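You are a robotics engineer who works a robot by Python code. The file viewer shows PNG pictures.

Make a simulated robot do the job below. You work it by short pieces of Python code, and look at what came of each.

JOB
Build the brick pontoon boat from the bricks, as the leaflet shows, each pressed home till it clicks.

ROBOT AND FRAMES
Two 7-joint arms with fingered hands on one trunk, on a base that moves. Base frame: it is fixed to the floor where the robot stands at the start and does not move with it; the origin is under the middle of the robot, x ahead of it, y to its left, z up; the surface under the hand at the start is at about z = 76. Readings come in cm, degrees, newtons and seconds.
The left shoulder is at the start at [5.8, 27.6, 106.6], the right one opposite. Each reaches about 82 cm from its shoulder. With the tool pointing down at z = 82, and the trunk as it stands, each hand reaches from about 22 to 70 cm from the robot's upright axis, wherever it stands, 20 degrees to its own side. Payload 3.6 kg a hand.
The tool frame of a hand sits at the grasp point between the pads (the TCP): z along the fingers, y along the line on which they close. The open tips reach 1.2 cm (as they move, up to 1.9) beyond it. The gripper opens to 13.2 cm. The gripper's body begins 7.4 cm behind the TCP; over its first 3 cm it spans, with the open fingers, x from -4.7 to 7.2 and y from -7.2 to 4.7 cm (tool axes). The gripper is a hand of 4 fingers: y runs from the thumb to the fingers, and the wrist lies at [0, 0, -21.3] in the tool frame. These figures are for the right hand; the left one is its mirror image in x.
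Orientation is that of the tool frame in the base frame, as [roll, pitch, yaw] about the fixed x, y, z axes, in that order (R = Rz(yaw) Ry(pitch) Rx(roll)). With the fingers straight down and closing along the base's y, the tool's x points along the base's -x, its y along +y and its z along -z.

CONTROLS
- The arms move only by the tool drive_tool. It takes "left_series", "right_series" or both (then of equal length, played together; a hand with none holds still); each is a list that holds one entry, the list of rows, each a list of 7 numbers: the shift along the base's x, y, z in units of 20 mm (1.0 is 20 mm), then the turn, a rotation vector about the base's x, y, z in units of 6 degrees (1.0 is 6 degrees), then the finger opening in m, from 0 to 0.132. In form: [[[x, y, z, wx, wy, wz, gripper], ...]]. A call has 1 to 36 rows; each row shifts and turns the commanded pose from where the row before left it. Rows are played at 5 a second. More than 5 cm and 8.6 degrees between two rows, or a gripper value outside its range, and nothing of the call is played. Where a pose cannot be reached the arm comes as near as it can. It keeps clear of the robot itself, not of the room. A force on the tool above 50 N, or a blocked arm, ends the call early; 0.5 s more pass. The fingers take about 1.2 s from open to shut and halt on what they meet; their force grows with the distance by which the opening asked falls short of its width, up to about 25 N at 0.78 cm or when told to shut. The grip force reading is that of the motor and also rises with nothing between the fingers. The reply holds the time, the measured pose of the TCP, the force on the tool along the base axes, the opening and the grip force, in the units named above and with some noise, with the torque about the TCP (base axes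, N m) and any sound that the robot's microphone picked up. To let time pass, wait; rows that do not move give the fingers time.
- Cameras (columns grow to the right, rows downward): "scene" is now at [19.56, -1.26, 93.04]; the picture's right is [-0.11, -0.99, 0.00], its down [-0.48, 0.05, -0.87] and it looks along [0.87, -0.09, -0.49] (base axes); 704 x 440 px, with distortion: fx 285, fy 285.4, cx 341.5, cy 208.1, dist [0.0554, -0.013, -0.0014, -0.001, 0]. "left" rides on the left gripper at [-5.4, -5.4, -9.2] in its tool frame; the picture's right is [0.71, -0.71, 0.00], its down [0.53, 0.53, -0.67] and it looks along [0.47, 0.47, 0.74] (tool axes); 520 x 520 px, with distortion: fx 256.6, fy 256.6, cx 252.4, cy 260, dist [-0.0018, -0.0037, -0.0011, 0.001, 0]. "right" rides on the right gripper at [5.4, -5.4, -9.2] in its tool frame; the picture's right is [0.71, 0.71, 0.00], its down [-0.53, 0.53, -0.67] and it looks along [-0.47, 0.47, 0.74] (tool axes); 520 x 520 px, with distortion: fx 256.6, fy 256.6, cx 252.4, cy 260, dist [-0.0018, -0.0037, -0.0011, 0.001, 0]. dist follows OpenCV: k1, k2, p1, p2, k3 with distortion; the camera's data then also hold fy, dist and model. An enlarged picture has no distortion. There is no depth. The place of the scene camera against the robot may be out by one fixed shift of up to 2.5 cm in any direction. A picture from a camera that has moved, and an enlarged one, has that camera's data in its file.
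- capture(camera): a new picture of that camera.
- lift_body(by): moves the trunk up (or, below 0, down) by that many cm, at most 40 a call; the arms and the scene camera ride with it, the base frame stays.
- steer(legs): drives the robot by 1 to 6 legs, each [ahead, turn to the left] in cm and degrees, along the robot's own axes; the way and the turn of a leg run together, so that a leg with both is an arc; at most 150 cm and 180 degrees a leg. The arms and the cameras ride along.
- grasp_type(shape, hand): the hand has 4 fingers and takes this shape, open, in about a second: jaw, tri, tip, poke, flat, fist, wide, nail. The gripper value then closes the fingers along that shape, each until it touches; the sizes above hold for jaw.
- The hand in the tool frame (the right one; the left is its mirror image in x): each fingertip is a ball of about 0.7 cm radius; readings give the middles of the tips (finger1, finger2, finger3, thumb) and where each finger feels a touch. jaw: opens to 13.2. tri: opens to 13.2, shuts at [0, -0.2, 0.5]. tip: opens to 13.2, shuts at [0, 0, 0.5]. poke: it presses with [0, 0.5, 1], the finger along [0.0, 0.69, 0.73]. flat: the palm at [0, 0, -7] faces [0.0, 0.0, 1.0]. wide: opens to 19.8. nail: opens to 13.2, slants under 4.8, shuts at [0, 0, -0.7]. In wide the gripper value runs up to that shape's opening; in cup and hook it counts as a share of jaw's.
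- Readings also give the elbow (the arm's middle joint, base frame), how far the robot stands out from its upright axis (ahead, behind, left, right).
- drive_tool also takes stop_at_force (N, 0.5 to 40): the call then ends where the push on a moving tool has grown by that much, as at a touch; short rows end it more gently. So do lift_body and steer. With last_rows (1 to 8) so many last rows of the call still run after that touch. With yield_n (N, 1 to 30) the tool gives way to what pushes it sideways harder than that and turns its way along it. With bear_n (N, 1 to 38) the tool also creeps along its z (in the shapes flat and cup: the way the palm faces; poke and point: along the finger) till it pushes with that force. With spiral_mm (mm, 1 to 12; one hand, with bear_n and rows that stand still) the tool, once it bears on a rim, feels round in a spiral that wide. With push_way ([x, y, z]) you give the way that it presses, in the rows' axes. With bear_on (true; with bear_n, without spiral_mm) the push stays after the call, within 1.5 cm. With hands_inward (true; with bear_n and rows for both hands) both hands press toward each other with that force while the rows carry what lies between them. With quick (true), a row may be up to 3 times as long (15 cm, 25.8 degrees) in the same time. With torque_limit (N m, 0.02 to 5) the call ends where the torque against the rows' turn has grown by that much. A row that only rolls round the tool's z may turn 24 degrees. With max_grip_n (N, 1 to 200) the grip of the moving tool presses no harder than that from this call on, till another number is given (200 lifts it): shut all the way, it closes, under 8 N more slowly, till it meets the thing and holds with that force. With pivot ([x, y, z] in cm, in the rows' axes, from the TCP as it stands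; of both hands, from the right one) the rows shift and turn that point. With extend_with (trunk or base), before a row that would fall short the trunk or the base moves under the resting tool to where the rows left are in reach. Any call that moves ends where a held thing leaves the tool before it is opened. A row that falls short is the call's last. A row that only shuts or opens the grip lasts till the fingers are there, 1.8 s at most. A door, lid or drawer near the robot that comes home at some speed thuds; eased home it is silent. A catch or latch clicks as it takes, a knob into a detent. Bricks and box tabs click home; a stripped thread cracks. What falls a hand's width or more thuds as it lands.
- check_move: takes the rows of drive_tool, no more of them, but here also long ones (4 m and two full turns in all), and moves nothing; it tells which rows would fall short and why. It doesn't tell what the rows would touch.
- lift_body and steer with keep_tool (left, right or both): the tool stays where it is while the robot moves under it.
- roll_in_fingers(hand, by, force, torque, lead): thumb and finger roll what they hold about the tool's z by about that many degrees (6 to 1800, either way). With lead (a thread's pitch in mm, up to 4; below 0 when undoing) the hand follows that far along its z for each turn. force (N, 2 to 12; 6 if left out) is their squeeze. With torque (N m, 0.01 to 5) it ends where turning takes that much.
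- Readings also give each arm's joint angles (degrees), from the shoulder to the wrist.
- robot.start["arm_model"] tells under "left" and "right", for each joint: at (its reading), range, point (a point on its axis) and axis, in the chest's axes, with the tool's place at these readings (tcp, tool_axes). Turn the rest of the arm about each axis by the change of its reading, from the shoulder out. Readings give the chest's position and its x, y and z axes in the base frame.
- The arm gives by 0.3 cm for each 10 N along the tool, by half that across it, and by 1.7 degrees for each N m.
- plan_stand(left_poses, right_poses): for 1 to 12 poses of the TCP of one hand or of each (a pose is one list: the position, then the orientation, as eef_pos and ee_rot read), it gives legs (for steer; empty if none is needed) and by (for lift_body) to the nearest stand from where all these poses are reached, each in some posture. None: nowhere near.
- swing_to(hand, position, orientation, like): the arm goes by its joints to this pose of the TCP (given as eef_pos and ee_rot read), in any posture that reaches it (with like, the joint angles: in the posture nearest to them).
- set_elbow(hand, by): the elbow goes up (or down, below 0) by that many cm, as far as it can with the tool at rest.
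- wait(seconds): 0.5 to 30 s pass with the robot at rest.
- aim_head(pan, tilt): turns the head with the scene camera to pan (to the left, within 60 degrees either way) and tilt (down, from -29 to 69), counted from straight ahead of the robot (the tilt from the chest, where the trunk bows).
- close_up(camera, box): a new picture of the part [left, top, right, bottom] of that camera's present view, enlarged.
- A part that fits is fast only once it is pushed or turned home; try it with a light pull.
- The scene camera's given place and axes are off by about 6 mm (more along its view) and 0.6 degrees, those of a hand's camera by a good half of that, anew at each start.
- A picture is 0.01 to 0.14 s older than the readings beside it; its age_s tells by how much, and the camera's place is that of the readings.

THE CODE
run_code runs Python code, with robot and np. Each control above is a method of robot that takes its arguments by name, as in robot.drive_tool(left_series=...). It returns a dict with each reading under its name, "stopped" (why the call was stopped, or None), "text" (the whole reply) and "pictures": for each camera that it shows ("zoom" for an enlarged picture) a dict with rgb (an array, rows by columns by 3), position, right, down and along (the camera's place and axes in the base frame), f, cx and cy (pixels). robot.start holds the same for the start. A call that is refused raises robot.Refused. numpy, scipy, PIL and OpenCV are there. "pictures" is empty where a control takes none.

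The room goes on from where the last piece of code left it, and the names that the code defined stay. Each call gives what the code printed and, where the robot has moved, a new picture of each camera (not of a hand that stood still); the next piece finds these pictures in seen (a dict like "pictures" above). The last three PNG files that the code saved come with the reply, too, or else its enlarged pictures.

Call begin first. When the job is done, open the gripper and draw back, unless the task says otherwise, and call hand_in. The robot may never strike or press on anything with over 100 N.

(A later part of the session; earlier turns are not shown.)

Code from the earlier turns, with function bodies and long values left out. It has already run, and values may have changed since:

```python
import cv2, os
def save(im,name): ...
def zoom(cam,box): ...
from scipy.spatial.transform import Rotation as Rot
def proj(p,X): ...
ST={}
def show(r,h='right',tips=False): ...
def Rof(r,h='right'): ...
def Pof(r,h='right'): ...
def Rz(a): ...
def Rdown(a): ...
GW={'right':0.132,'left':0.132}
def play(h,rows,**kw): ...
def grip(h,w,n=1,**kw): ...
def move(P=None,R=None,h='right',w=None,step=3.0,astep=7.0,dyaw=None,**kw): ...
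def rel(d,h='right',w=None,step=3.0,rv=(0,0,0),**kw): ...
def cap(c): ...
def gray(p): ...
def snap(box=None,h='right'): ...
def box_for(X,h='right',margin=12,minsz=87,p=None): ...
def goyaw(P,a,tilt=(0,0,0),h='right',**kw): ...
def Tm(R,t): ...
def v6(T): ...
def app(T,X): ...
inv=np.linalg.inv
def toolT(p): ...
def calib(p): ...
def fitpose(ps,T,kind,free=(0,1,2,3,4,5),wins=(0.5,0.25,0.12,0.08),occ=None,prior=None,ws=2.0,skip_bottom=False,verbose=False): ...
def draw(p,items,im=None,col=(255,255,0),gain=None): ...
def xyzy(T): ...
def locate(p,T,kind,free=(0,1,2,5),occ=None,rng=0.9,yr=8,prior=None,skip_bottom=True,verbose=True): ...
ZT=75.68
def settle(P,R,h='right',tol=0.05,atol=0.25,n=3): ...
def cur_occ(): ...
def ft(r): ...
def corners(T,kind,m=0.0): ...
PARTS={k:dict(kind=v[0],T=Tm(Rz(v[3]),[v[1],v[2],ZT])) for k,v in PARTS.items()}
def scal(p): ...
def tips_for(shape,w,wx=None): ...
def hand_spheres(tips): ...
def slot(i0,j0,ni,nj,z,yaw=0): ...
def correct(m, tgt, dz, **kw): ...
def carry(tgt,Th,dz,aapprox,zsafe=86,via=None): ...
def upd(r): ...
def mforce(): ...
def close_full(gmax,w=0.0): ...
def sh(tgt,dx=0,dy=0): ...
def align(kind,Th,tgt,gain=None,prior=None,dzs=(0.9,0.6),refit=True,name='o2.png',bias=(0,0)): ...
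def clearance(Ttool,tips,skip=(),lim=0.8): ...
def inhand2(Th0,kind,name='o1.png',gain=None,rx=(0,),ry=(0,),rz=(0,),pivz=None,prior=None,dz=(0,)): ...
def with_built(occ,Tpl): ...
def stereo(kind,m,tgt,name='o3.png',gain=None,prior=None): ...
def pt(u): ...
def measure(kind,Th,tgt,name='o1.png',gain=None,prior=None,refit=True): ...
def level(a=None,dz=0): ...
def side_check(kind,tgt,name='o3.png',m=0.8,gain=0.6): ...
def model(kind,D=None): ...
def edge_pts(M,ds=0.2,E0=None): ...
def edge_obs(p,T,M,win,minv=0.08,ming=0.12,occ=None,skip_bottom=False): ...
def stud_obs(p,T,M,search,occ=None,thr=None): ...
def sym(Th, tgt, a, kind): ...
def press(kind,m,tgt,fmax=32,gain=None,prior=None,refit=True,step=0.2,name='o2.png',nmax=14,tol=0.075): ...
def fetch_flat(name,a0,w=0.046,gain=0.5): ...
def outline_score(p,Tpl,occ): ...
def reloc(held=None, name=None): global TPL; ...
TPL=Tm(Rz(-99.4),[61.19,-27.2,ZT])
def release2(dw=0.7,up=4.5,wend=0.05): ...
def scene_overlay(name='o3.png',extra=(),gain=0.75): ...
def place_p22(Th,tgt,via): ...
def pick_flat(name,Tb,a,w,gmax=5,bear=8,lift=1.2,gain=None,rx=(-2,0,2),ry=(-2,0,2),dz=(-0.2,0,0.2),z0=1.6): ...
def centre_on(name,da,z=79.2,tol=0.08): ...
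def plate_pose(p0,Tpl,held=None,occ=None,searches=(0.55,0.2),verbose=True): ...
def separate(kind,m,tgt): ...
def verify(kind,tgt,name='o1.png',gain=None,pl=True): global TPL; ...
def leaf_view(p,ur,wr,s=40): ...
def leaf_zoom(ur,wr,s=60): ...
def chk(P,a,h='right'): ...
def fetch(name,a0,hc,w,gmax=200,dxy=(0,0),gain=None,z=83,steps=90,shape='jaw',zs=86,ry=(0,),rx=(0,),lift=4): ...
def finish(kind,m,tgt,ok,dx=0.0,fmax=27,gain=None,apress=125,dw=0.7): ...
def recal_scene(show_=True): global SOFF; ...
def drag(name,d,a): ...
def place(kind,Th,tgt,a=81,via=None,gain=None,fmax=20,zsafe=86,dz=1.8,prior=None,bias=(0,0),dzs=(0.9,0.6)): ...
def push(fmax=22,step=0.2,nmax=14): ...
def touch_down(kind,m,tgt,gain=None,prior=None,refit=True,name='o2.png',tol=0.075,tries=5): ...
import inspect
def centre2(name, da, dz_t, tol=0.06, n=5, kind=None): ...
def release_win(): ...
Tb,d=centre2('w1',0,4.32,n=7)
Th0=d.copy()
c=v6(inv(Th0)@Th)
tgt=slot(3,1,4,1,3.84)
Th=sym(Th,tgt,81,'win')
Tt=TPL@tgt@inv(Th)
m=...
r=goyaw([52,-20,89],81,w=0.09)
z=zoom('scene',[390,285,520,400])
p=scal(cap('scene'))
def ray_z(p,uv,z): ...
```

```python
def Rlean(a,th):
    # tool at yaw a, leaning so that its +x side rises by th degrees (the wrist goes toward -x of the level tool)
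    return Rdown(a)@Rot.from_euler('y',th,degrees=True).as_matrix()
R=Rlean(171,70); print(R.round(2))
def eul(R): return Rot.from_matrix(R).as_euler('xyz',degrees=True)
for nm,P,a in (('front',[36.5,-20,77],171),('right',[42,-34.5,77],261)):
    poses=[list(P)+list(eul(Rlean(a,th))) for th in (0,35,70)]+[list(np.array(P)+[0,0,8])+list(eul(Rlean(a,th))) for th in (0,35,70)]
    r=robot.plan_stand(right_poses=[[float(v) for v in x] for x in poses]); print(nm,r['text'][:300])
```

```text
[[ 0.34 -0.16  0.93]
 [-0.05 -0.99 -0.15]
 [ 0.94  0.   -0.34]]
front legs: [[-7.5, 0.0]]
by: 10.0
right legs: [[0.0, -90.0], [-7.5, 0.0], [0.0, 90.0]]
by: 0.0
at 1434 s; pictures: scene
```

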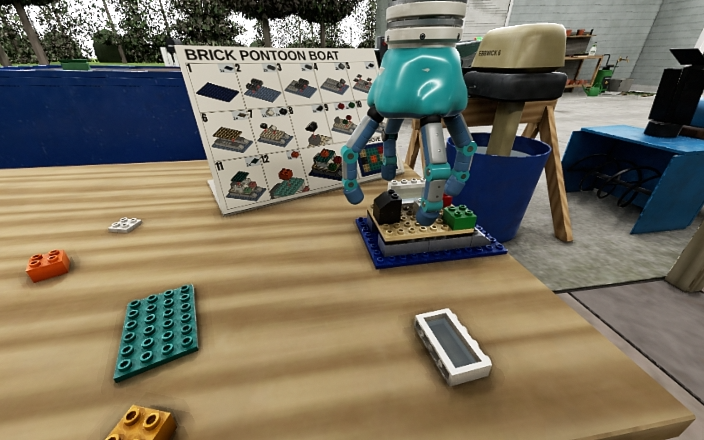

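```python
def rows_path(poses,a0=None,step=25,astep=60):
    P0=Pof(ST); Ra=Rof(ST); rows=[]
    for P,R in poses:
        d=np.array(P)-P0; rv=Rot.from_matrix(R@Ra.T).as_rotvec(degrees=True)
        rows.append([float(v) for v in list(d/2)+list(rv/6)+[0.08]]); P0=np.array(P,float); Ra=R
    return rows
def test(P,a,shift,dh=0,dzb=0):
    b=np.array(ST['robot x, y, heading']); B0=Tm(Rz(b[2]),[b[0],b[1],0]); B1=B0@Tm(Rz(dh),[shift[0],shift[1],dzb]); M=B0@inv(B1)
    P=np.array(P,float); inw=Rdown(a)[:,0]
    seq=[(P+[0,0,5]+inw*6,Rdown((81+a)/2)),(P+[0,0,5]+inw*6,Rdown(a)),(P,Rdown(a)),(P,Rlean(a,35)),(P,Rlean(a,75)),(P+[0,0,4],Rlean(a,75)),(P+[0,0,10],Rlean(a,35)),(P+[0,0,8]+inw*10,Rlean(a,-15)),(P+[0,0,2]+inw*10,Rlean(a,-15))]
    seq=[(app(M,p),M[:3,:3]@R) for p,R in seq]
    t=robot.check_move(right_series=[rows_path(seq)])['text'].split('right fingertips')[0].strip(); return t[:230]
for s in (0,-10,-15,-20,-25,-30):
    print('front',s,test([37,-17,77],171,(s,0)))
for s in ((0,0),(-5,0),(-10,0),(-15,0),(0,8),(-10,8)):
    print('right',s,test([43,-34.5,77],261,s))
```

```text
front 0 right hand would fall short: row 1, 2, 3, 4, 5, 6, 7, 8 (row 1: joint 4, 6 at its end (1 is at the shoulder); short by 7.1 cm and 26.0 degrees; another posture of the arm reaches the last pose; with extend_with the robot looks for
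front -10 right hand would fall short: row 6, 7, 8, 9 (row 6: the arm would meet the robot's body; short by 3.9 cm and 2.0 degrees; another posture of the arm reaches the last pose; with extend_with the robot looks for a place from which th
front -15 every row is in reach
front -20 every row is in reach
front -25 every row is in reach
front -30 every row is in reach
right (0, 0) right hand would fall short: row 1, 2, 3, 5, 6, 7, 8, 9 (row 1: joint 4, 6 at its end (1 is at the shoulder); short by 8.5 cm and 54.0 degrees; another posture of the arm reaches the last pose; with extend_with the robot looks for
right (-5, 0) right hand would fall short: row 4, 5, 8, 9 (row 4: joint 5 at its end (1 is at the shoulder); short by 0.0 cm and 11.0 degrees; another posture of the arm reaches the last pose; with extend_with the robot looks for a place from w
right (-10, 0) right hand would fall short: row 5, 6 (row 5: joint 7 at its end (1 is at the shoulder); short by 0.2 cm and 16.0 degrees; another posture of the arm reaches the last pose; with extend_with the robot looks for a place from which t
right (-15, 0) right hand would fall short: row 5 (row 5: joint 7 at its end (1 is at the shoulder); short by 0.0 cm and 12.0 degrees; another posture of the arm reaches the last pose; with extend_with the robot looks for a place from which the 
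right (0, 8) every row is in reach
right (-10, 8) right hand would fall short: row 5, 6, 7 (row 5: joint 7 at its end (1 is at the shoulder); short by 0.0 cm and 26.0 degrees; another posture of the arm reaches the last pose; with extend_with the robot looks for a place from whic
at 1434 s; pictures: scene
```

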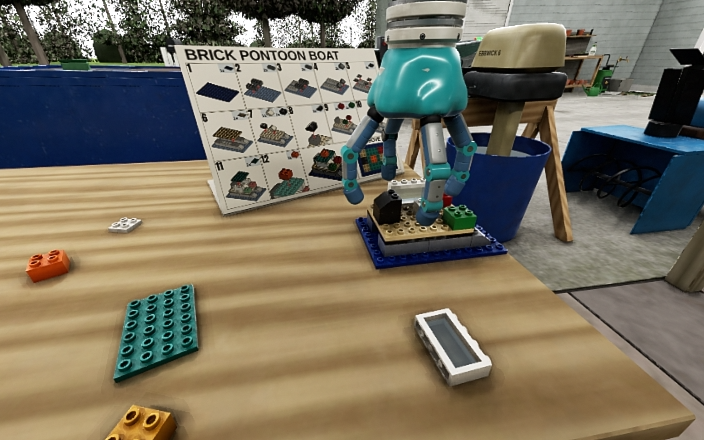

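```python
r=goyaw([50,-20,89],125,w=0.13)
for c,nm in (('left','o1.png'),('right','o2.png')):
    p=cap(c); im=cv2.resize(p['rgb'],(1040,1040),interpolation=cv2.INTER_CUBIC)
    b=np.array(ST['robot x, y, heading'])
    for s,col in ((0,(255,255,0)),(-18,(255,0,0))):
        c0=np.r_[b[:2],0]+Rz(b[2])@np.array([s,0,0.])
        X=c0+np.array([[27*np.cos(t),27*np.sin(t),0] for t in np.linspace(0,2*np.pi,90)])
        D=(X-np.array(p['position']))@np.array(p['along'])
        for u,dd in zip(proj(p,X),D):
            if dd>5: cv2.circle(im,(int(u[0]*2),int(u[1]*2)),2,col,-1)
    save(im,nm)
```

```text
at 1436 s; pictures: scene, right, o1.png, o2.png
```

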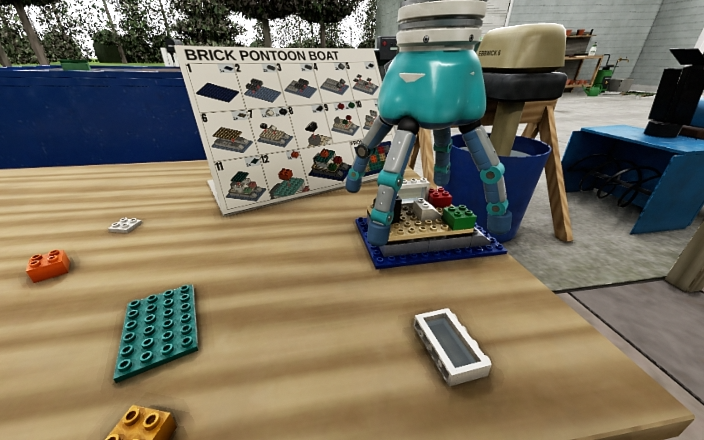

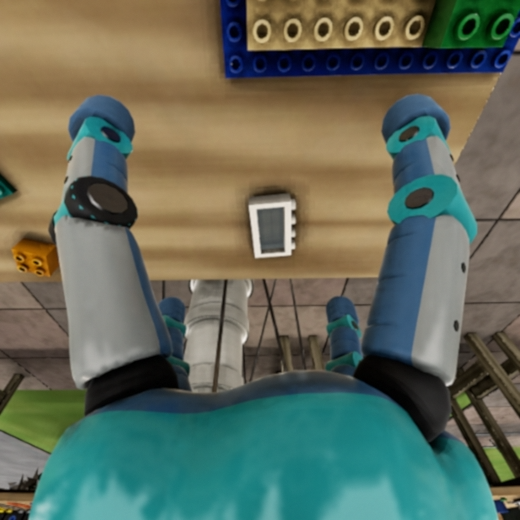

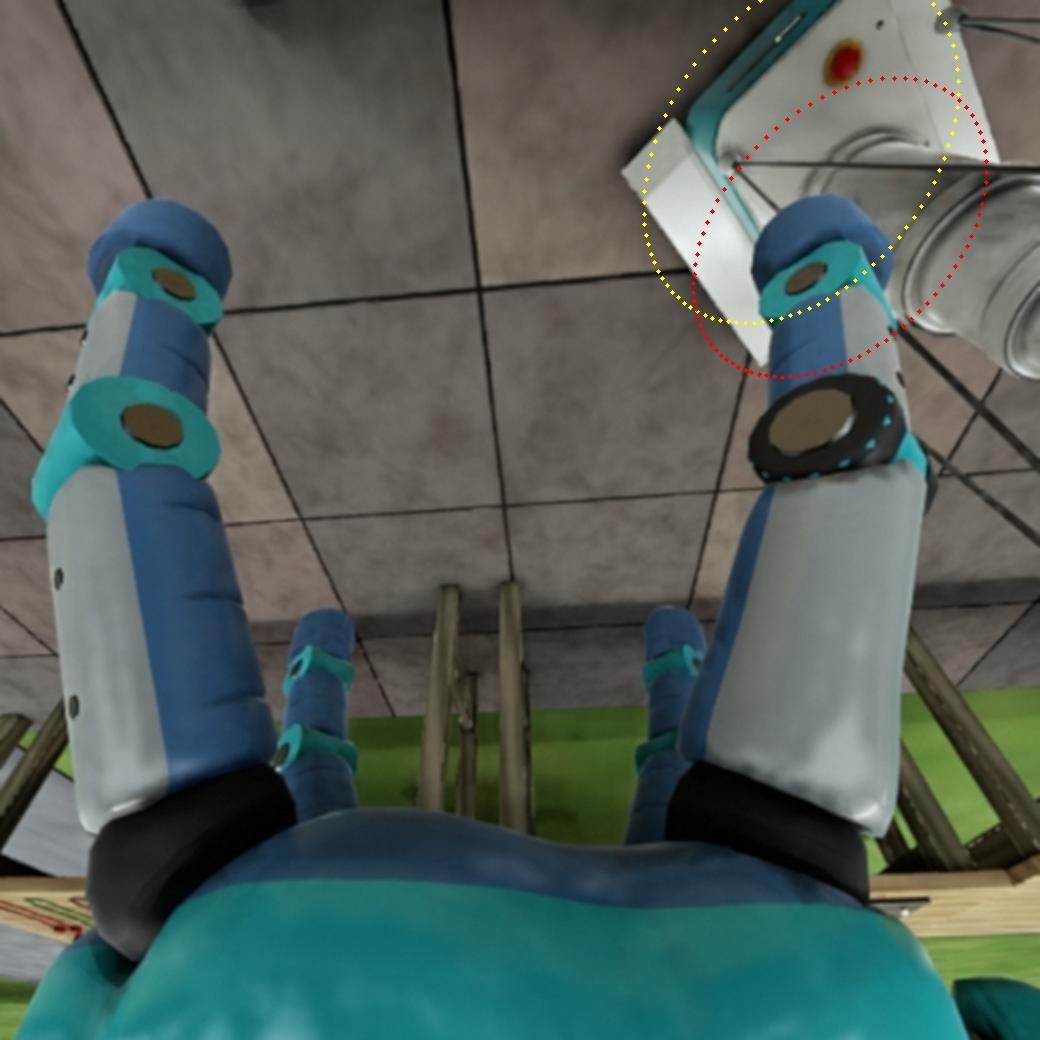

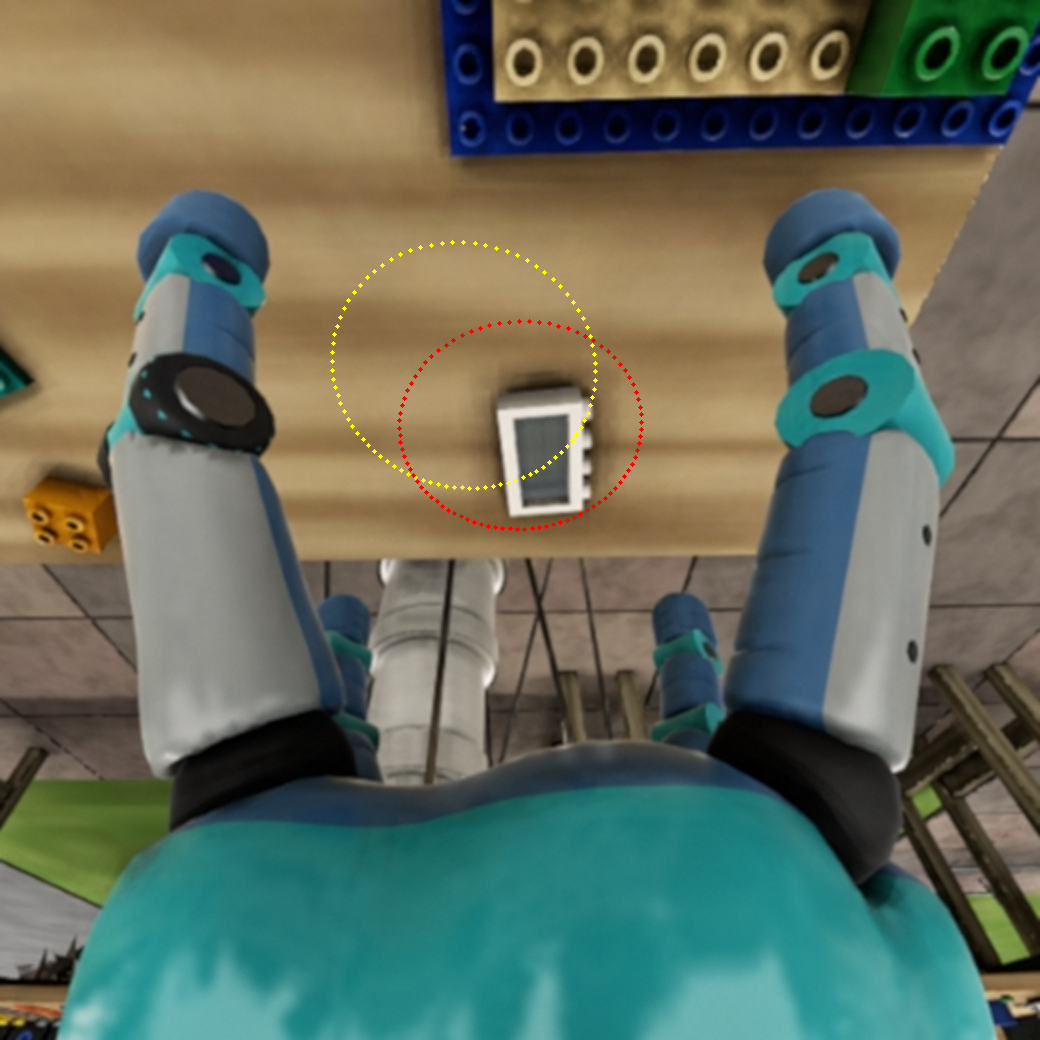

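```python
r=upd(robot.steer(legs=[[-18,0]])); show(r); print(r['robot x, y, heading'])
r=upd(robot.aim_head(pan=-40,tilt=30))
r=goyaw([42,-21,86],171,w=0.09); show(r)
p=cap('scene'); save(cv2.resize(p['rgb'],(1408,880),interpolation=cv2.INTER_CUBIC),'o1.png'); print(p['position'])
```

```text
R [34.42, -29.39, 88.9] [179.9, -0.1, -54.7] F [0.4, -0.4, -0.1] M [0.02, -0.02, 0.01] w 13.12 gf 0.1 stop None 
[-6.73, -14.27, 31.4]
R [42.07, -20.91, 85.94] [179.9, -0.1, -8.8] F [-0.3, 0.4, -0.6] M [0.04, -0.01, -0.03] w 8.9 gf 0.0 stop None right joints allow a turn about the tool's z of: [170.0, -180.0]
[ 11.73 -12.   102.04]
at 1441 s; pictures: scene, right, left, o1.png
```

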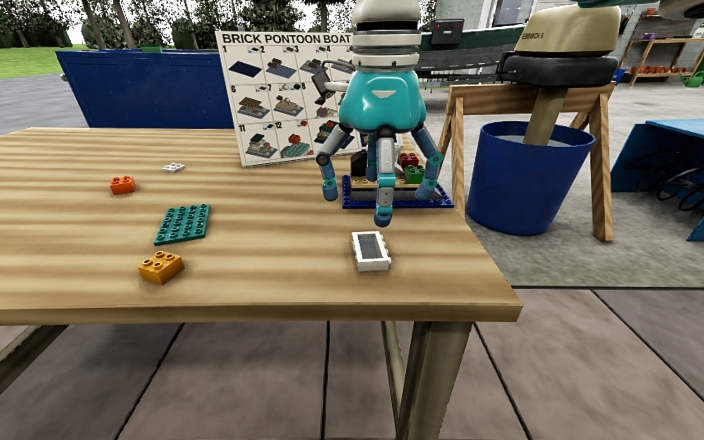

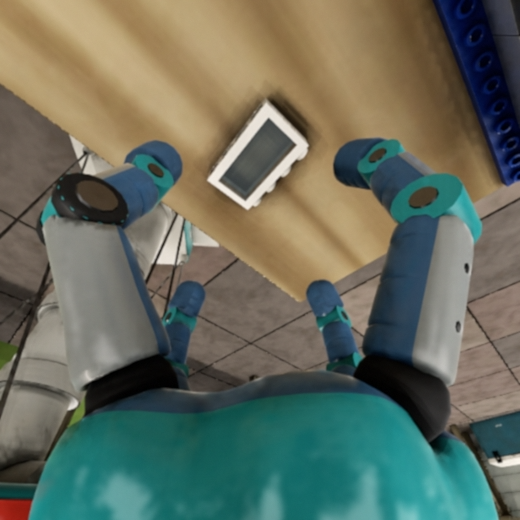

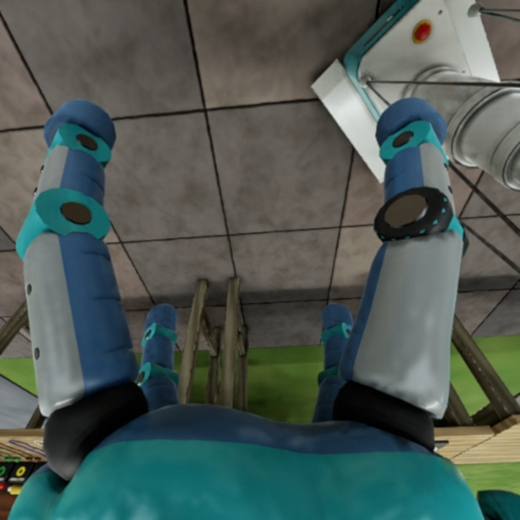

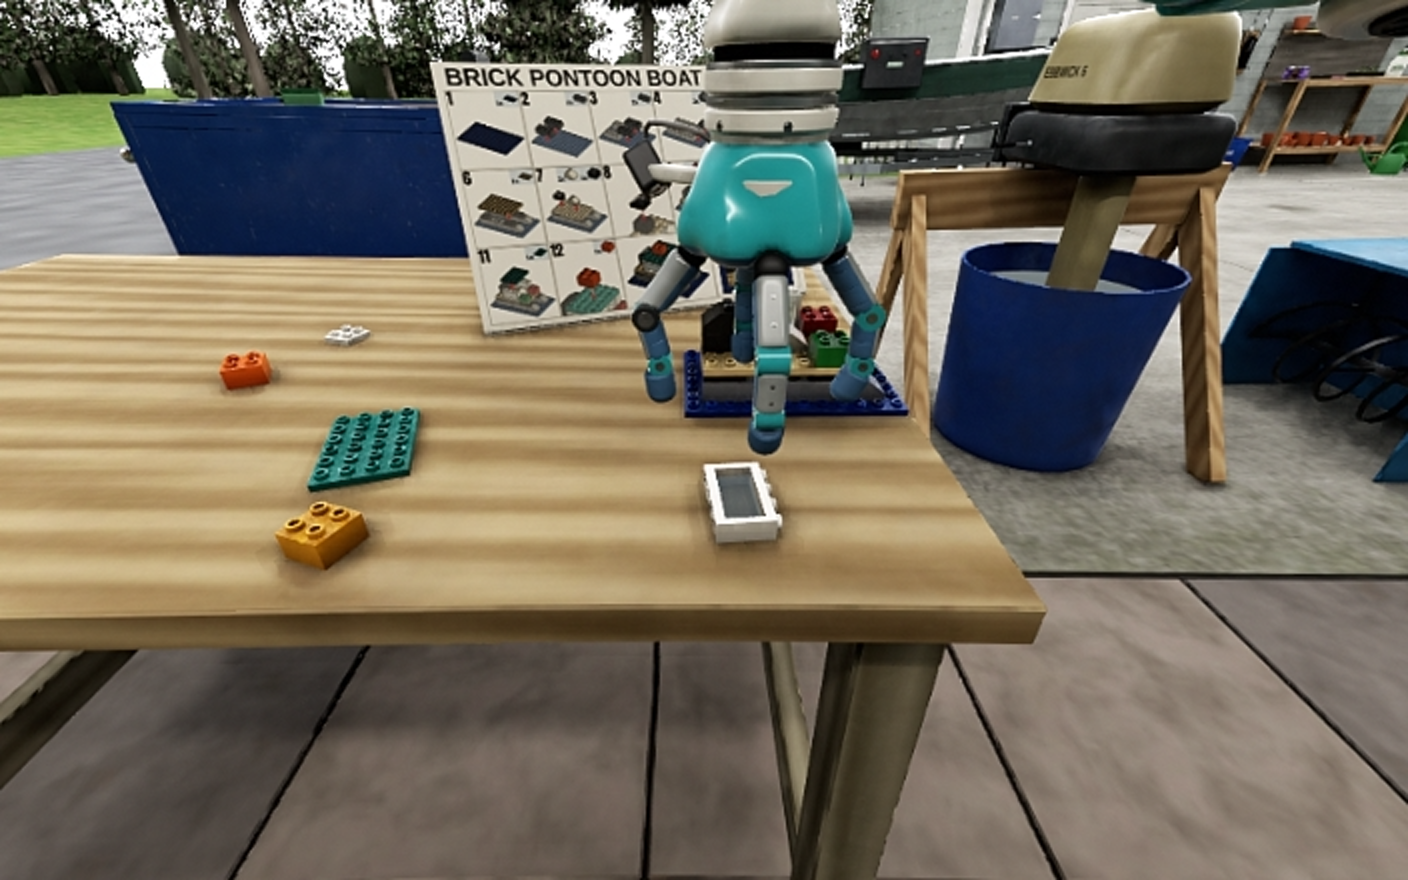

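```python
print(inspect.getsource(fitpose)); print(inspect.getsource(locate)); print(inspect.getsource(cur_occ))
pw=calib(snap())
Q=ray_z(pw,[[266,100],[309,143],[250,209],[208,179]],ZT+1.55); print(Q.round(2))
E=ray_z(pw,[[5,88],[60,131],[225,249],[296,299]],ZT); print(E.round(2))
c=Q.mean(0); ex=(Q[0]-Q[3]+Q[1]-Q[2]); ex/=np.linalg.norm(ex); ez=np.cross(ex,[0,0,1.]); ey=np.cross(ez,ex); print(ex,ey,ez)
TW=Tm(np.c_[ex,ey,ez],c-ez*1.92-[0,0,0.78])
def look_lying(T,name='o1.png',free=(0,1,2,4),wins=(0.5,0.3,0.15,0.08)):
    p=calib(snap(box_for(corners(T,'win',1.2)))); gray(p)
    T,info=fitpose([p],T,'win',free=free,wins=wins,occ=cur_occ()); print(info,T[:3,3].round(2),T[:3,2].round(3))
    if name: save(draw(p,[(T,'win')],col=(255,0,0)),name)
    return T,p
TW,p=look_lying(TW)
```

```text
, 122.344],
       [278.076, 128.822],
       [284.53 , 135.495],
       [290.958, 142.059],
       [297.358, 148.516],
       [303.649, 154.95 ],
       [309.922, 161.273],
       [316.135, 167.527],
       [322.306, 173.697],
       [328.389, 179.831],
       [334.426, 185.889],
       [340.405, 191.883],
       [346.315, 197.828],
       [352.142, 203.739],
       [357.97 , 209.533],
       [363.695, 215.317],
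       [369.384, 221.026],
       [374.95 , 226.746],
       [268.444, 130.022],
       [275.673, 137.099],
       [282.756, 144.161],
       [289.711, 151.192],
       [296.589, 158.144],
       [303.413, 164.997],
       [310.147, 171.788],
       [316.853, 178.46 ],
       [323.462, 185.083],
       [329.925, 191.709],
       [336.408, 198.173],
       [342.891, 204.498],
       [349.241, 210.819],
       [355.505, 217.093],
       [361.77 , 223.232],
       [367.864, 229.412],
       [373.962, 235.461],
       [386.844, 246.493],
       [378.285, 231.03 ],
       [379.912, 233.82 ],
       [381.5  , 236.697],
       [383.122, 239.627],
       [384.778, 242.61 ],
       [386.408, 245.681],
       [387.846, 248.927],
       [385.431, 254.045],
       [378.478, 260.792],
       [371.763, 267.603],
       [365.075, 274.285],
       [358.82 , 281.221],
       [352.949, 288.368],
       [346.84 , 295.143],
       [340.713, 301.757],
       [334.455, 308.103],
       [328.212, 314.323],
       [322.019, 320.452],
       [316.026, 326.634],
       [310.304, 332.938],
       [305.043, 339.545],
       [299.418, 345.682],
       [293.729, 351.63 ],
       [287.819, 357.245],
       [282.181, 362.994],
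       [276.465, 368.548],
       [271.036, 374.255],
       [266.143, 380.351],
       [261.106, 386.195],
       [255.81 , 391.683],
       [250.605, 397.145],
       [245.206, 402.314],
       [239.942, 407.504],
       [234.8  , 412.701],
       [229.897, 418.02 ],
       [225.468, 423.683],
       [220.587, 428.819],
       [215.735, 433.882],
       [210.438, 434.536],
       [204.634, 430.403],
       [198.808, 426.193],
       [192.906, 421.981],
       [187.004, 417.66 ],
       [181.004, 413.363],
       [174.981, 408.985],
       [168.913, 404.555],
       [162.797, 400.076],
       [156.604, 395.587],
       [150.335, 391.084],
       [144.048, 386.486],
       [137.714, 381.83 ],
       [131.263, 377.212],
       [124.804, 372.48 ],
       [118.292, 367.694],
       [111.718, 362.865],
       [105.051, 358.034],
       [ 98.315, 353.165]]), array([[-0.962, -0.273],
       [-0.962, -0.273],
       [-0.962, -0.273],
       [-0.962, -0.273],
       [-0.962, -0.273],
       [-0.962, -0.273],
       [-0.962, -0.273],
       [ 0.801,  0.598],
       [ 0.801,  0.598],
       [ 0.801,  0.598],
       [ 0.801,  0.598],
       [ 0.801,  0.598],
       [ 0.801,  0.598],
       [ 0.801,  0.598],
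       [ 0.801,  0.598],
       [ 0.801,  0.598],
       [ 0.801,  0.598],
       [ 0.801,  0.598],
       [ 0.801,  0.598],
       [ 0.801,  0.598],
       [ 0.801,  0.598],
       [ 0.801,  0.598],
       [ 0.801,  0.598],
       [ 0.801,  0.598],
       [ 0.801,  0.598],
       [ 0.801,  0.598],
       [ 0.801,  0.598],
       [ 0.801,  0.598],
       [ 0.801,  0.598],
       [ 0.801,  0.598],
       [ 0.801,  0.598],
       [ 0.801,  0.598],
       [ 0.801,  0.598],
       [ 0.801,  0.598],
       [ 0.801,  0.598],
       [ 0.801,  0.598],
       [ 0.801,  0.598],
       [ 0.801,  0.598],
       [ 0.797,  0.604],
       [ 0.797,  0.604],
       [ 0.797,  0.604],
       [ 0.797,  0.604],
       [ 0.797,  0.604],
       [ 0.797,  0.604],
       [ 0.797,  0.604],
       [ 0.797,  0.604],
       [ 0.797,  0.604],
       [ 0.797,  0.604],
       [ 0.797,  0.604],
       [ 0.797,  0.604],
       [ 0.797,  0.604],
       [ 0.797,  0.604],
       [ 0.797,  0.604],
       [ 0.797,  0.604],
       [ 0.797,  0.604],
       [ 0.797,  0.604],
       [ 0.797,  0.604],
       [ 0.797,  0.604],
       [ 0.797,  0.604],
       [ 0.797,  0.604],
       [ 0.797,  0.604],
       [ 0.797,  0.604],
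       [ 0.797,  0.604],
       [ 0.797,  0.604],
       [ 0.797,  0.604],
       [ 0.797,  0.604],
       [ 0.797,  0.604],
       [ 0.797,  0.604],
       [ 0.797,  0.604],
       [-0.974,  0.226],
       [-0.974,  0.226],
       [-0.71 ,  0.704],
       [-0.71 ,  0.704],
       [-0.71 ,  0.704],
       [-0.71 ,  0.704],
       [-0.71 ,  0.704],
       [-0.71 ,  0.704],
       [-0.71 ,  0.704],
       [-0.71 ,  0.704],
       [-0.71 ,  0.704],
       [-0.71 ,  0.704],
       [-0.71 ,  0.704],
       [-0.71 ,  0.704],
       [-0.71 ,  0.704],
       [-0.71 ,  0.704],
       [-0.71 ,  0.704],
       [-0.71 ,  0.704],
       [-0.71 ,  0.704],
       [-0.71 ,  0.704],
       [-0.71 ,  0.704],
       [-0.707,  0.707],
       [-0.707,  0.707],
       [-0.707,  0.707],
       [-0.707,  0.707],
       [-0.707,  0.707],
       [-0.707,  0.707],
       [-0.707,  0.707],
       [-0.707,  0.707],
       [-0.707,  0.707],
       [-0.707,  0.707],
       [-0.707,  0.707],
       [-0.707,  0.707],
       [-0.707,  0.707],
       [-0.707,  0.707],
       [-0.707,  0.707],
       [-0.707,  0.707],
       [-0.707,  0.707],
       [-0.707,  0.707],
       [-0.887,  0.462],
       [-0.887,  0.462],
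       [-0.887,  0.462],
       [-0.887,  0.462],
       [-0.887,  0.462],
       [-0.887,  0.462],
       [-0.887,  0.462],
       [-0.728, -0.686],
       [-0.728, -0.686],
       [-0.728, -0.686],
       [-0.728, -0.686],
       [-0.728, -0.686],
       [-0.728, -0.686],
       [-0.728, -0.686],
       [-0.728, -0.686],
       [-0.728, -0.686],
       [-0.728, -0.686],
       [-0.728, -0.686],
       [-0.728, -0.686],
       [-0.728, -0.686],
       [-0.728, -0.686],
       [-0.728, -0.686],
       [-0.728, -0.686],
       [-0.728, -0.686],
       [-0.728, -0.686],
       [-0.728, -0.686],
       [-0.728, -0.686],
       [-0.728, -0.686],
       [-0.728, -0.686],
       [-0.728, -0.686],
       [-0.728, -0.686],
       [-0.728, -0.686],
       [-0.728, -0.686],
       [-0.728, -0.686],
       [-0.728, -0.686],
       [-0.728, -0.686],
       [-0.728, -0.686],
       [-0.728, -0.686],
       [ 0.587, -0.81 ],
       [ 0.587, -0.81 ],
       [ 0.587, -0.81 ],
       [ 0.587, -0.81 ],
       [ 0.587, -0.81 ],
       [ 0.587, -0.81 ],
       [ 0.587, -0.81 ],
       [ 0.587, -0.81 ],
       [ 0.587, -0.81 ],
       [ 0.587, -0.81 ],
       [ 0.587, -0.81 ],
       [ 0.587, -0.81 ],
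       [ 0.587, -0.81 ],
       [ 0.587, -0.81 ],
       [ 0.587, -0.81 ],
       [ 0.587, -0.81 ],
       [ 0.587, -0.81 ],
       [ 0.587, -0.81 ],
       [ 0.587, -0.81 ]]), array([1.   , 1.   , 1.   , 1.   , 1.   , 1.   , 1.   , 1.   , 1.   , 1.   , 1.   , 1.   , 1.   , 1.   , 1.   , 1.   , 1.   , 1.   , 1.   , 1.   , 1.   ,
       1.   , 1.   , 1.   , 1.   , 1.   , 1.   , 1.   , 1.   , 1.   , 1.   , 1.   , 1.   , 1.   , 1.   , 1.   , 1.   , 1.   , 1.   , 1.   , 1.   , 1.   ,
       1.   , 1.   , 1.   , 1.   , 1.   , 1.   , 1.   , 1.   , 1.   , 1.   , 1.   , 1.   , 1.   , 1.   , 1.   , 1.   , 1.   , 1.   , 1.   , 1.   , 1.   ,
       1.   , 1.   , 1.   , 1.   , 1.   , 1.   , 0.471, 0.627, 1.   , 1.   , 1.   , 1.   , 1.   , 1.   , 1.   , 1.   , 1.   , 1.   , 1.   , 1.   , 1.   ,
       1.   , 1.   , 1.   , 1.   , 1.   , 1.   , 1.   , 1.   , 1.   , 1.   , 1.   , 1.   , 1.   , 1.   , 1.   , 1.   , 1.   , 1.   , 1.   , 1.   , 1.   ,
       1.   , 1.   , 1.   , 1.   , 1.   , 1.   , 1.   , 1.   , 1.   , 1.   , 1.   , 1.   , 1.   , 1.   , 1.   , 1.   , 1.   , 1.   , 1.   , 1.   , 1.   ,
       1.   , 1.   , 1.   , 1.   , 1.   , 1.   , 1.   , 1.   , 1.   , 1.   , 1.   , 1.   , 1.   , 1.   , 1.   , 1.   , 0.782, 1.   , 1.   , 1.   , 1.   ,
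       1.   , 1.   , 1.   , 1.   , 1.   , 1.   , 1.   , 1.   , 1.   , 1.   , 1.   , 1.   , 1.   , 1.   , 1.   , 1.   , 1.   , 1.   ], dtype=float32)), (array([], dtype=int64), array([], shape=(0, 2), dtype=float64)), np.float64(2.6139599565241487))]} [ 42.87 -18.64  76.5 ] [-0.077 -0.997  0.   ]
at 1442 s; pictures: scene, o1.png
```

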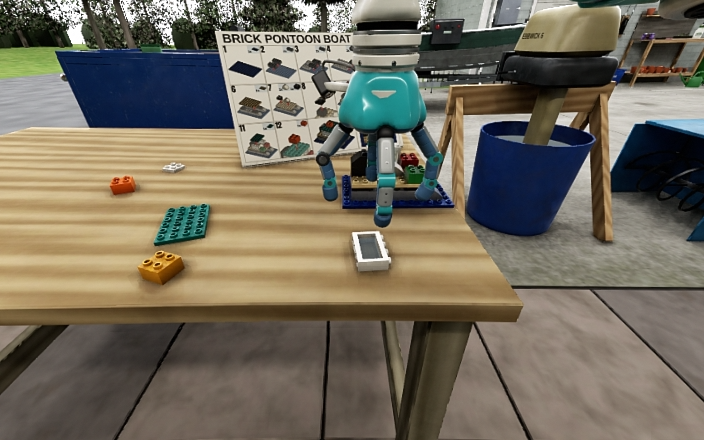

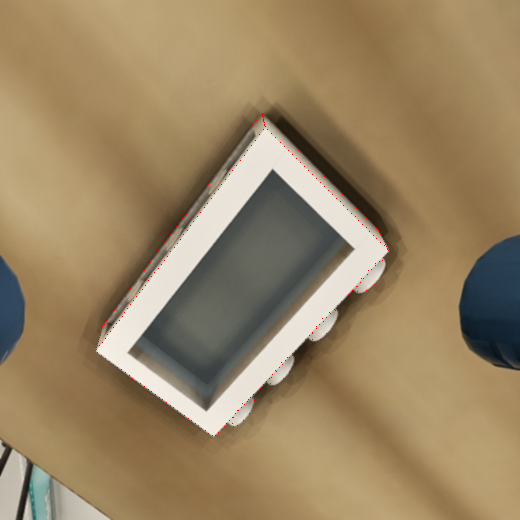

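```python
def look_lying(T,name='o1.png',free=(0,1,2,4),wins=(0.5,0.3,0.15,0.08)):
    p=calib(snap(box_for(corners(T,'win',1.2)))); gray(p)
    T,info=fitpose([p],T,'win',free=free,wins=wins,occ=cur_occ()); print('  lying',info['ne'],info['inl'],T[:3,3].round(2),T[:3,2].round(3))
    if name: save(draw(p,[(T,'win')],col=(255,0,0)),name)
    return T,p
print(E.round(2)); ed=E[-1,:2]-E[0,:2]; ed/=np.linalg.norm(ed); INW=np.array([-ed[1],ed[0]]); INW*=np.sign(INW[0]); E0=E[:,:2].mean(0); print(INW,(E[:,:2]-E0)@INW)
a_w=np.degrees(np.arctan2(TW[1,2],TW[0,2]))%360; print(a_w)
Pc=app(TW,[0,0,2.0])
r=upd(robot.grasp_type(shape='tip',hand='right')); GW['right']=0.132
print(chk(np.r_[Pc[:2],77.4],a_w))
r=goyaw(np.r_[Pc[:2],81],a_w,w=0.078); show(r); print(ST['right_fingertips'])
TW,p=look_lying(TW); print(xyzy(inv(toolT(p))@TW))
print(clearance(Tm(Rdown(a_w),np.r_[Pc[:2],ZT+1.45]),ST['right_fingertips'],skip=['w1'],lim=3))
```

```text
[[ 36.98  -5.21  75.68]
 [ 36.23  -8.53  75.68]
 [ 33.84 -23.42  75.68]
 [ 32.18 -34.15  75.68]]
[ 0.987 -0.164] [ 0.08  -0.118 -0.042  0.08 ]
265.58330208068367
[ 42.717 -20.636  77.4  ] 265.58330208068367 every row is in reach
True
R [42.71, -20.64, 81.05] [-179.8, 0.2, 85.6] F [-0.2, 0.7, -0.3] M [-0.03, 0.02, 0.0] w 7.81 gf 0.0 stop None right joints allow a turn about the tool's z of: [270.0, -90.0]
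[[9.62, 0.0, -0.88], [0.11, 4.53, 0.48], [-9.58, -0.05, -0.87], [0.01, -4.55, 0.45]]
  lying [151] 0.99 [ 42.77 -18.67  76.53] [-0.076 -0.997  0.   ]
[  1.99  -0.07   4.52 -89.8    0.2   89.87]
{'table': 0.22}
at 1447 s; pictures: scene, right, o1.png
```

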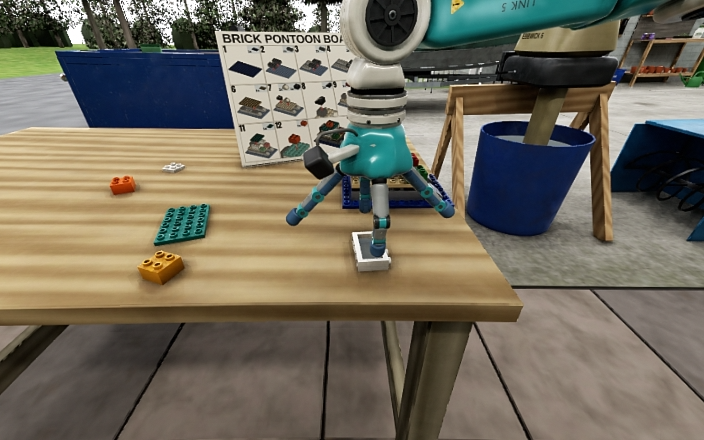

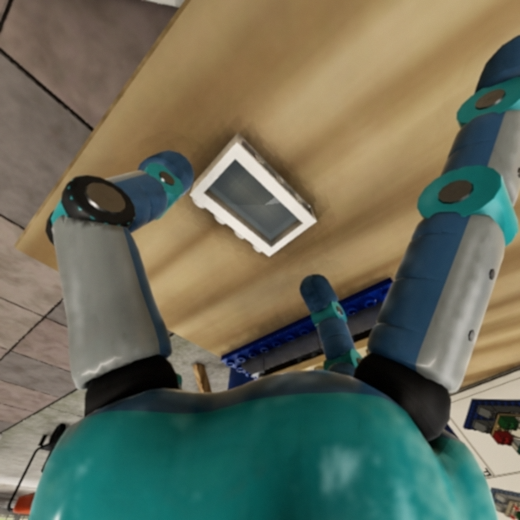

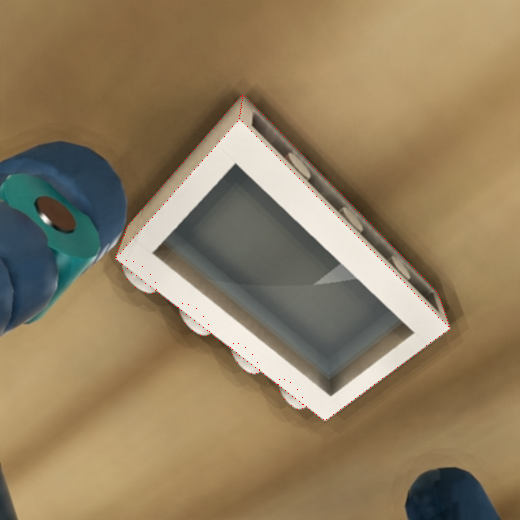

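```python
r=rel([0,0,-3.0],step=1.0,stop_at_force=4); P=np.r_[app(TW,[0,0,2.0])[:2],77.42]
r=move(P,Rdown(a_w),step=0.3,stop_at_force=3); show(r)
TW,p=look_lying(TW,name=None); Th0=inv(toolT(p))@TW; print(xyzy(Th0))
r=close_full(8)
r=rel([0,0,0.7],step=0.25); r=upd(robot.wait(seconds=1.0)); ft(r)
def held_fit(Th,kind='win',name='o1.png',wins=(0.4,0.25,0.15,0.08)):
    Tt=Tm(Rof(ST),Pof(ST)); p=calib(snap(box_for(corners(Tt@Th,kind,1.0)))); gray(p)
    T,info=fitpose([p],toolT(p)@Th,kind,wins=wins,occ=cur_occ()); Tn=inv(toolT(p))@T
    print('  held',info['ne'],info['ns'],info['inl'],xyzy(Tn),'change',v6(inv(Th)@Tn).round(2))
    if name: save(draw(p,[(T,kind)],col=(255,0,0)),name)
    return Tn
Th=held_fit(Th0)
```

```text
R [42.66, -20.41, 77.22] [179.9, -0.2, 85.9] F [1.0, -0.1, -1.3] M [0.01, -0.01, -0.02] w 7.81 gf 0.1 stop None right joints allow a turn about the tool's z of: [280.0, -90.0]
  lying [168] 0.96 [ 42.75 -18.55  76.4 ] [-0.077 -0.997  0.   ]
[  1.81  -0.07   0.85 -90.2   -0.1   90.34]
[[7.92, -0.05, 0.26], [0.04, 3.63, 0.45], [-7.53, -0.06, 0.4], [-0.01, -3.64, 0.43]] 5.91 8.1 [None, [-0.04, 3.2, 0.51], None, [0.0, -3.14, 0.48]]
[[7.92, -0.05, 0.26], [0.04, 3.63, 0.45], [-7.53, -0.06, 0.4], [-0.01, -3.64, 0.43]] 5.91 6.7 [None, [0.02, 3.24, 0.48], None, [0.03, -3.21, 0.42]]
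  held [134] [0] 0.89 [  1.8    0.05   0.96 -92.91  -0.48  90.52] change [ 0.12 -0.11  0.01 -2.71 -0.17 -0.39]
at 1455 s; pictures: scene, right, o1.png
```

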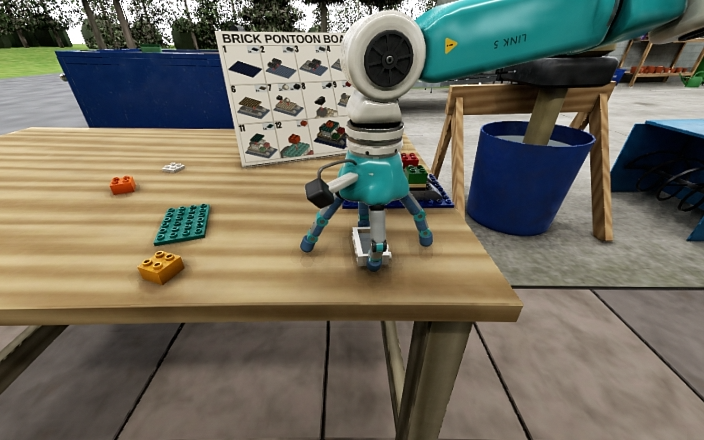

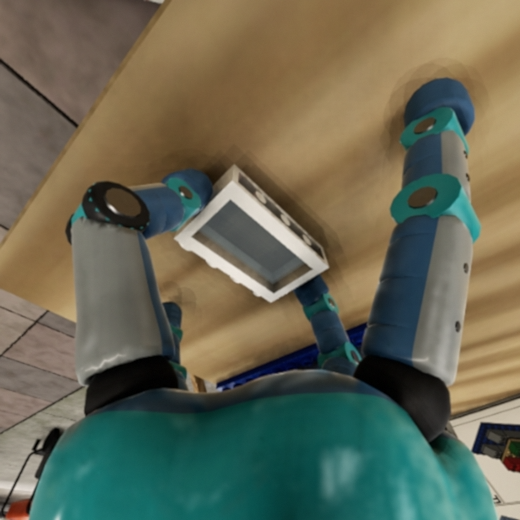

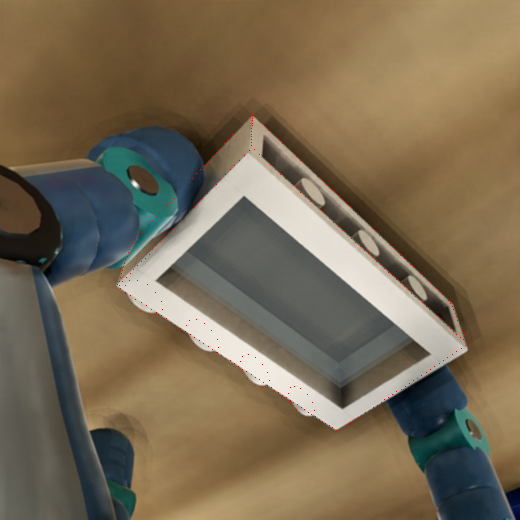

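```python
aE=np.degrees(np.arctan2(INW[1],INW[0]))+180; ALONG=np.array([-INW[1],INW[0]]); 
Ee=E0+ALONG*((-15-E0[1])/ALONG[1]); print(aE,Ee)
Pt=np.r_[Ee+INW*(1.4+3.84-1.8),Pof(ST)[2]+0.4]; print(chk(Pt,aE))
r=rel([0,0,0.4]); r=goyaw(np.r_[Pt[:2]+INW*1.5,Pt[2]],aE,step=1.0,astep=4); show(r)
if not r['stopped'] and r['right_grip_width']>5:
    r=goyaw(Pt,aE,step=0.7); r=settle(Pt,Rdown(aE),tol=0.12,n=2); show(r)
    Th=held_fit(Th,name=None)
    pw=calib(snap()); im=pw['rgb'].copy()
    for s in np.arange(-10,10,0.5):
        u=proj(pw,np.array([np.r_[Ee+ALONG*s,ZT]]))[0]; cv2.circle(im,(int(round(u[0])),int(round(u[1]))),1,(255,0,0),-1)
    save(cv2.resize(im,(1040,1040)),'o1.png')
    T=toolT(pw)@Th; print('top face from edge',(app(T,[0,0,3.84])[:2]-Ee)@INW)
```

```text
170.58757170773288 [ 35.277 -15.   ]
[ 38.671 -15.563  78.38 ] 170.58757170773288 every row is in reach
True
R [40.29, -15.99, 78.65] [179.9, 0.3, -9.8] F [-0.2, -0.4, -0.4] M [-0.01, -0.04, 0.01] w 5.91 gf 7.6 stop None right_touch: [-, [-0.08, 3.18, 0.5], -, [-0.02, -3.2, 0.57]] | right joints allow a turn about the tool's z of: [180.0, -190.0]
R [38.69, -15.6, 78.37] [179.9, 0.4, -9.3] F [0.9, 0.5, -0.3] M [-0.01, 0.05, 0.02] w 5.91 gf 7.9 stop None right_touch: [-, [-0.02, 3.25, 0.57], -, [0.0, -3.22, 0.46]] | right joints allow a turn about the tool's z of: [170.0, -190.0]
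  held [132] [0] 0.89 [  1.8    0.05   0.98 -93.01  -0.27  90.42] change [-0.01 -0.02  0.   -0.09  0.09  0.22]
top face from edge 1.4196785755971497
at 1464 s; pictures: scene, right, o1.png
```

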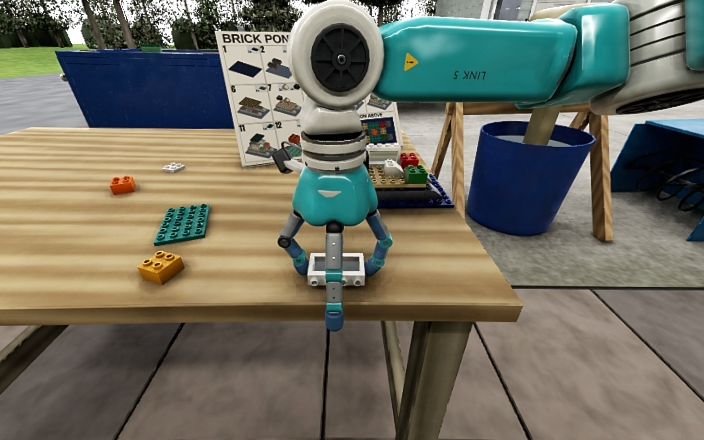

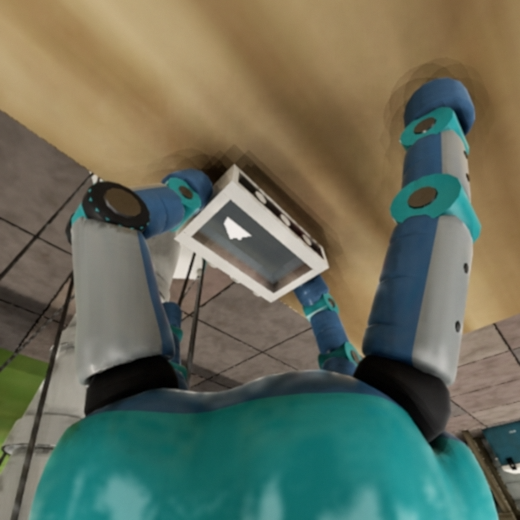

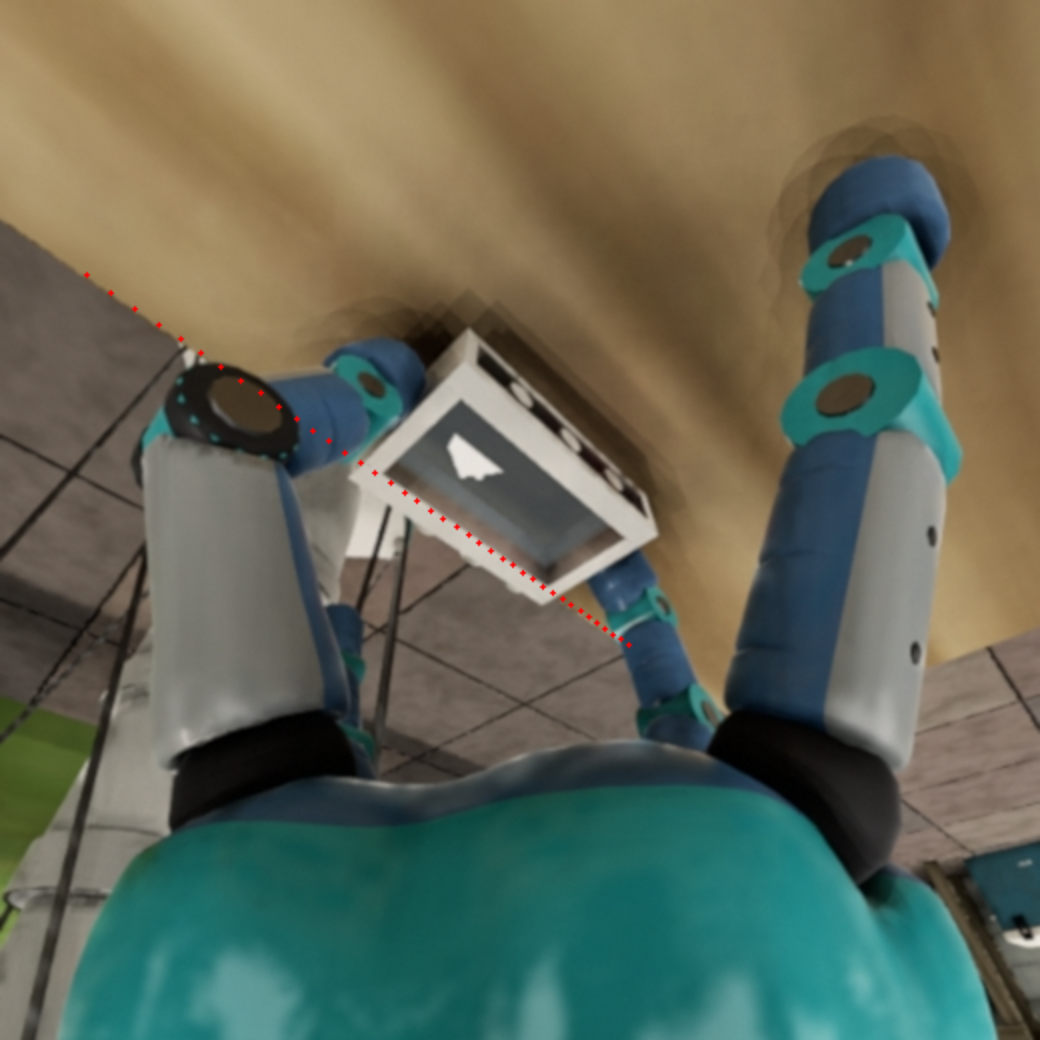

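```python
r=rel([0,0,-1.5],step=0.12,stop_at_force=2.0); show(r); F=mforce(); print(F)
if F[2]>2.5: r=rel([0,0,(F[2]-1)/25])
r=play('right',[[0,0,0,0,0,0,x] for x in np.linspace(0.06,0.08,5)]+[[0,0,0,0,0,0,0.08]]*4); ft(r)
TW=Tm(Rof(ST),Pof(ST))@Th
r=rel([0,0,3.0],step=0.7,stop_at_force=4)
ez=TW[:3,2].copy(); ez[2]=0; ez/=np.linalg.norm(ez); ey=np.array([0,0,np.sign(TW[2,1])]); TW=Tm(np.c_[np.cross(ey,ez),ey,ez],[TW[0,3],TW[1,3],ZT+0.78])
TW,p=look_lying(TW); print('top face from edge',(app(TW,[0,0,3.84])[:2]-Ee)@INW)
ZR=ZT+0.27
def table_dist(X):
    u=-(X[:,:2]-Ee)@INW; v=np.maximum(X[:,2]-ZR,ZR-3.2-X[:,2])
    return np.where((u<0)&(v<0),np.maximum(u,v),np.hypot(np.maximum(u,0),np.maximum(v,0)))
def lean_pose(Pp,th,a): R=Rlean(a,th); return Pp-0.5*R[:,2],R
def lean_clear(Pp,th,tips,a):
    P,R=lean_pose(Pp,th,a); S,Rr=hand_spheres(tips); X=app(Tm(R,P),S); d=table_dist(X)-Rr
    return [round(float(d[24*k:24*k+24].min()),2) if len(d)==96 else None for k in range(4)],round(float(d.min()),2)
Pp=np.r_[app(TW,[0,0,3.0])[:2],ZR+0.92]; aw=np.degrees(np.arctan2(TW[1,2],TW[0,2]))%360
tipo=ST['right_fingertips']; tiph=[[7.9,0,.26],[0,3.63,.45],[-7.53,0,.4],[0,-3.63,.45]]
for th in (0,30,60,70,75): print(th,lean_clear(Pp,th,tipo,aw),lean_clear(Pp,th,tiph,aw),lean_clear(Pp+[0,0,1.5],th,tipo,aw),lean_clear(Pp+[0,0,2.6],th,tiph,aw))
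```

```text
R [38.59, -15.73, 77.31] [179.8, 0.4, -9.3] F [-1.6, -0.9, 1.6] M [-0.09, 0.01, -0.07] w 5.91 gf 8.2 stop stopped in row 11 (right hand): the force on the tool changed by as much as was asked; the commanded pose now lies on the row's line, as far along as the tool got right_touch: [-, [0.03, 3.32, 0.71], -, [-0.01, -3.17, 0.54]] | right joints allow a turn about the tool's z of: [180.0, -190.0] | stopped in row 11 (right hand): the force on the tool changed by as much as was asked; the commanded pose now lies on the row's line, as far along as the tool got
[-0.69 -0.62  2.46]
[[8.98, 0.0, -0.42], [0.0, 4.83, 0.52], [-9.57, -0.02, -0.85], [-0.01, -4.75, 0.5]] 8.26 0.1 [None, [0.12, 5.09, 1.31], None, None]
  lying [159] 0.99 [ 40.46 -15.96  76.45] [-0.986  0.169  0.   ]
top face from edge 1.4275800928102034
0 ([None, None, None, None], 0.15) ([None, None, None, None], 0.22) ([None, None, None, None], 1.65) ([None, None, None, None], 2.82)
30 ([None, None, None, None], 0.11) ([None, None, None, None], 0.21) ([None, None, None, None], 1.61) ([None, None, None, None], 2.81)
60 ([None, None, None, None], 0.09) ([None, None, None, None], 0.2) ([None, None, None, None], 1.59) ([None, None, None, None], 0.83)
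70 ([None, None, None, None], 0.09) ([None, None, None, None], 0.19) ([None, None, None, None], 1.59) ([None, None, None, None], -0.24)
75 ([None, None, None, None], 0.09) ([None, None, None, None], 0.18) ([None, None, None, None], 1.59) ([None, None, None, None], -0.42)
at 1472 s; pictures: scene, right, o1.png
```

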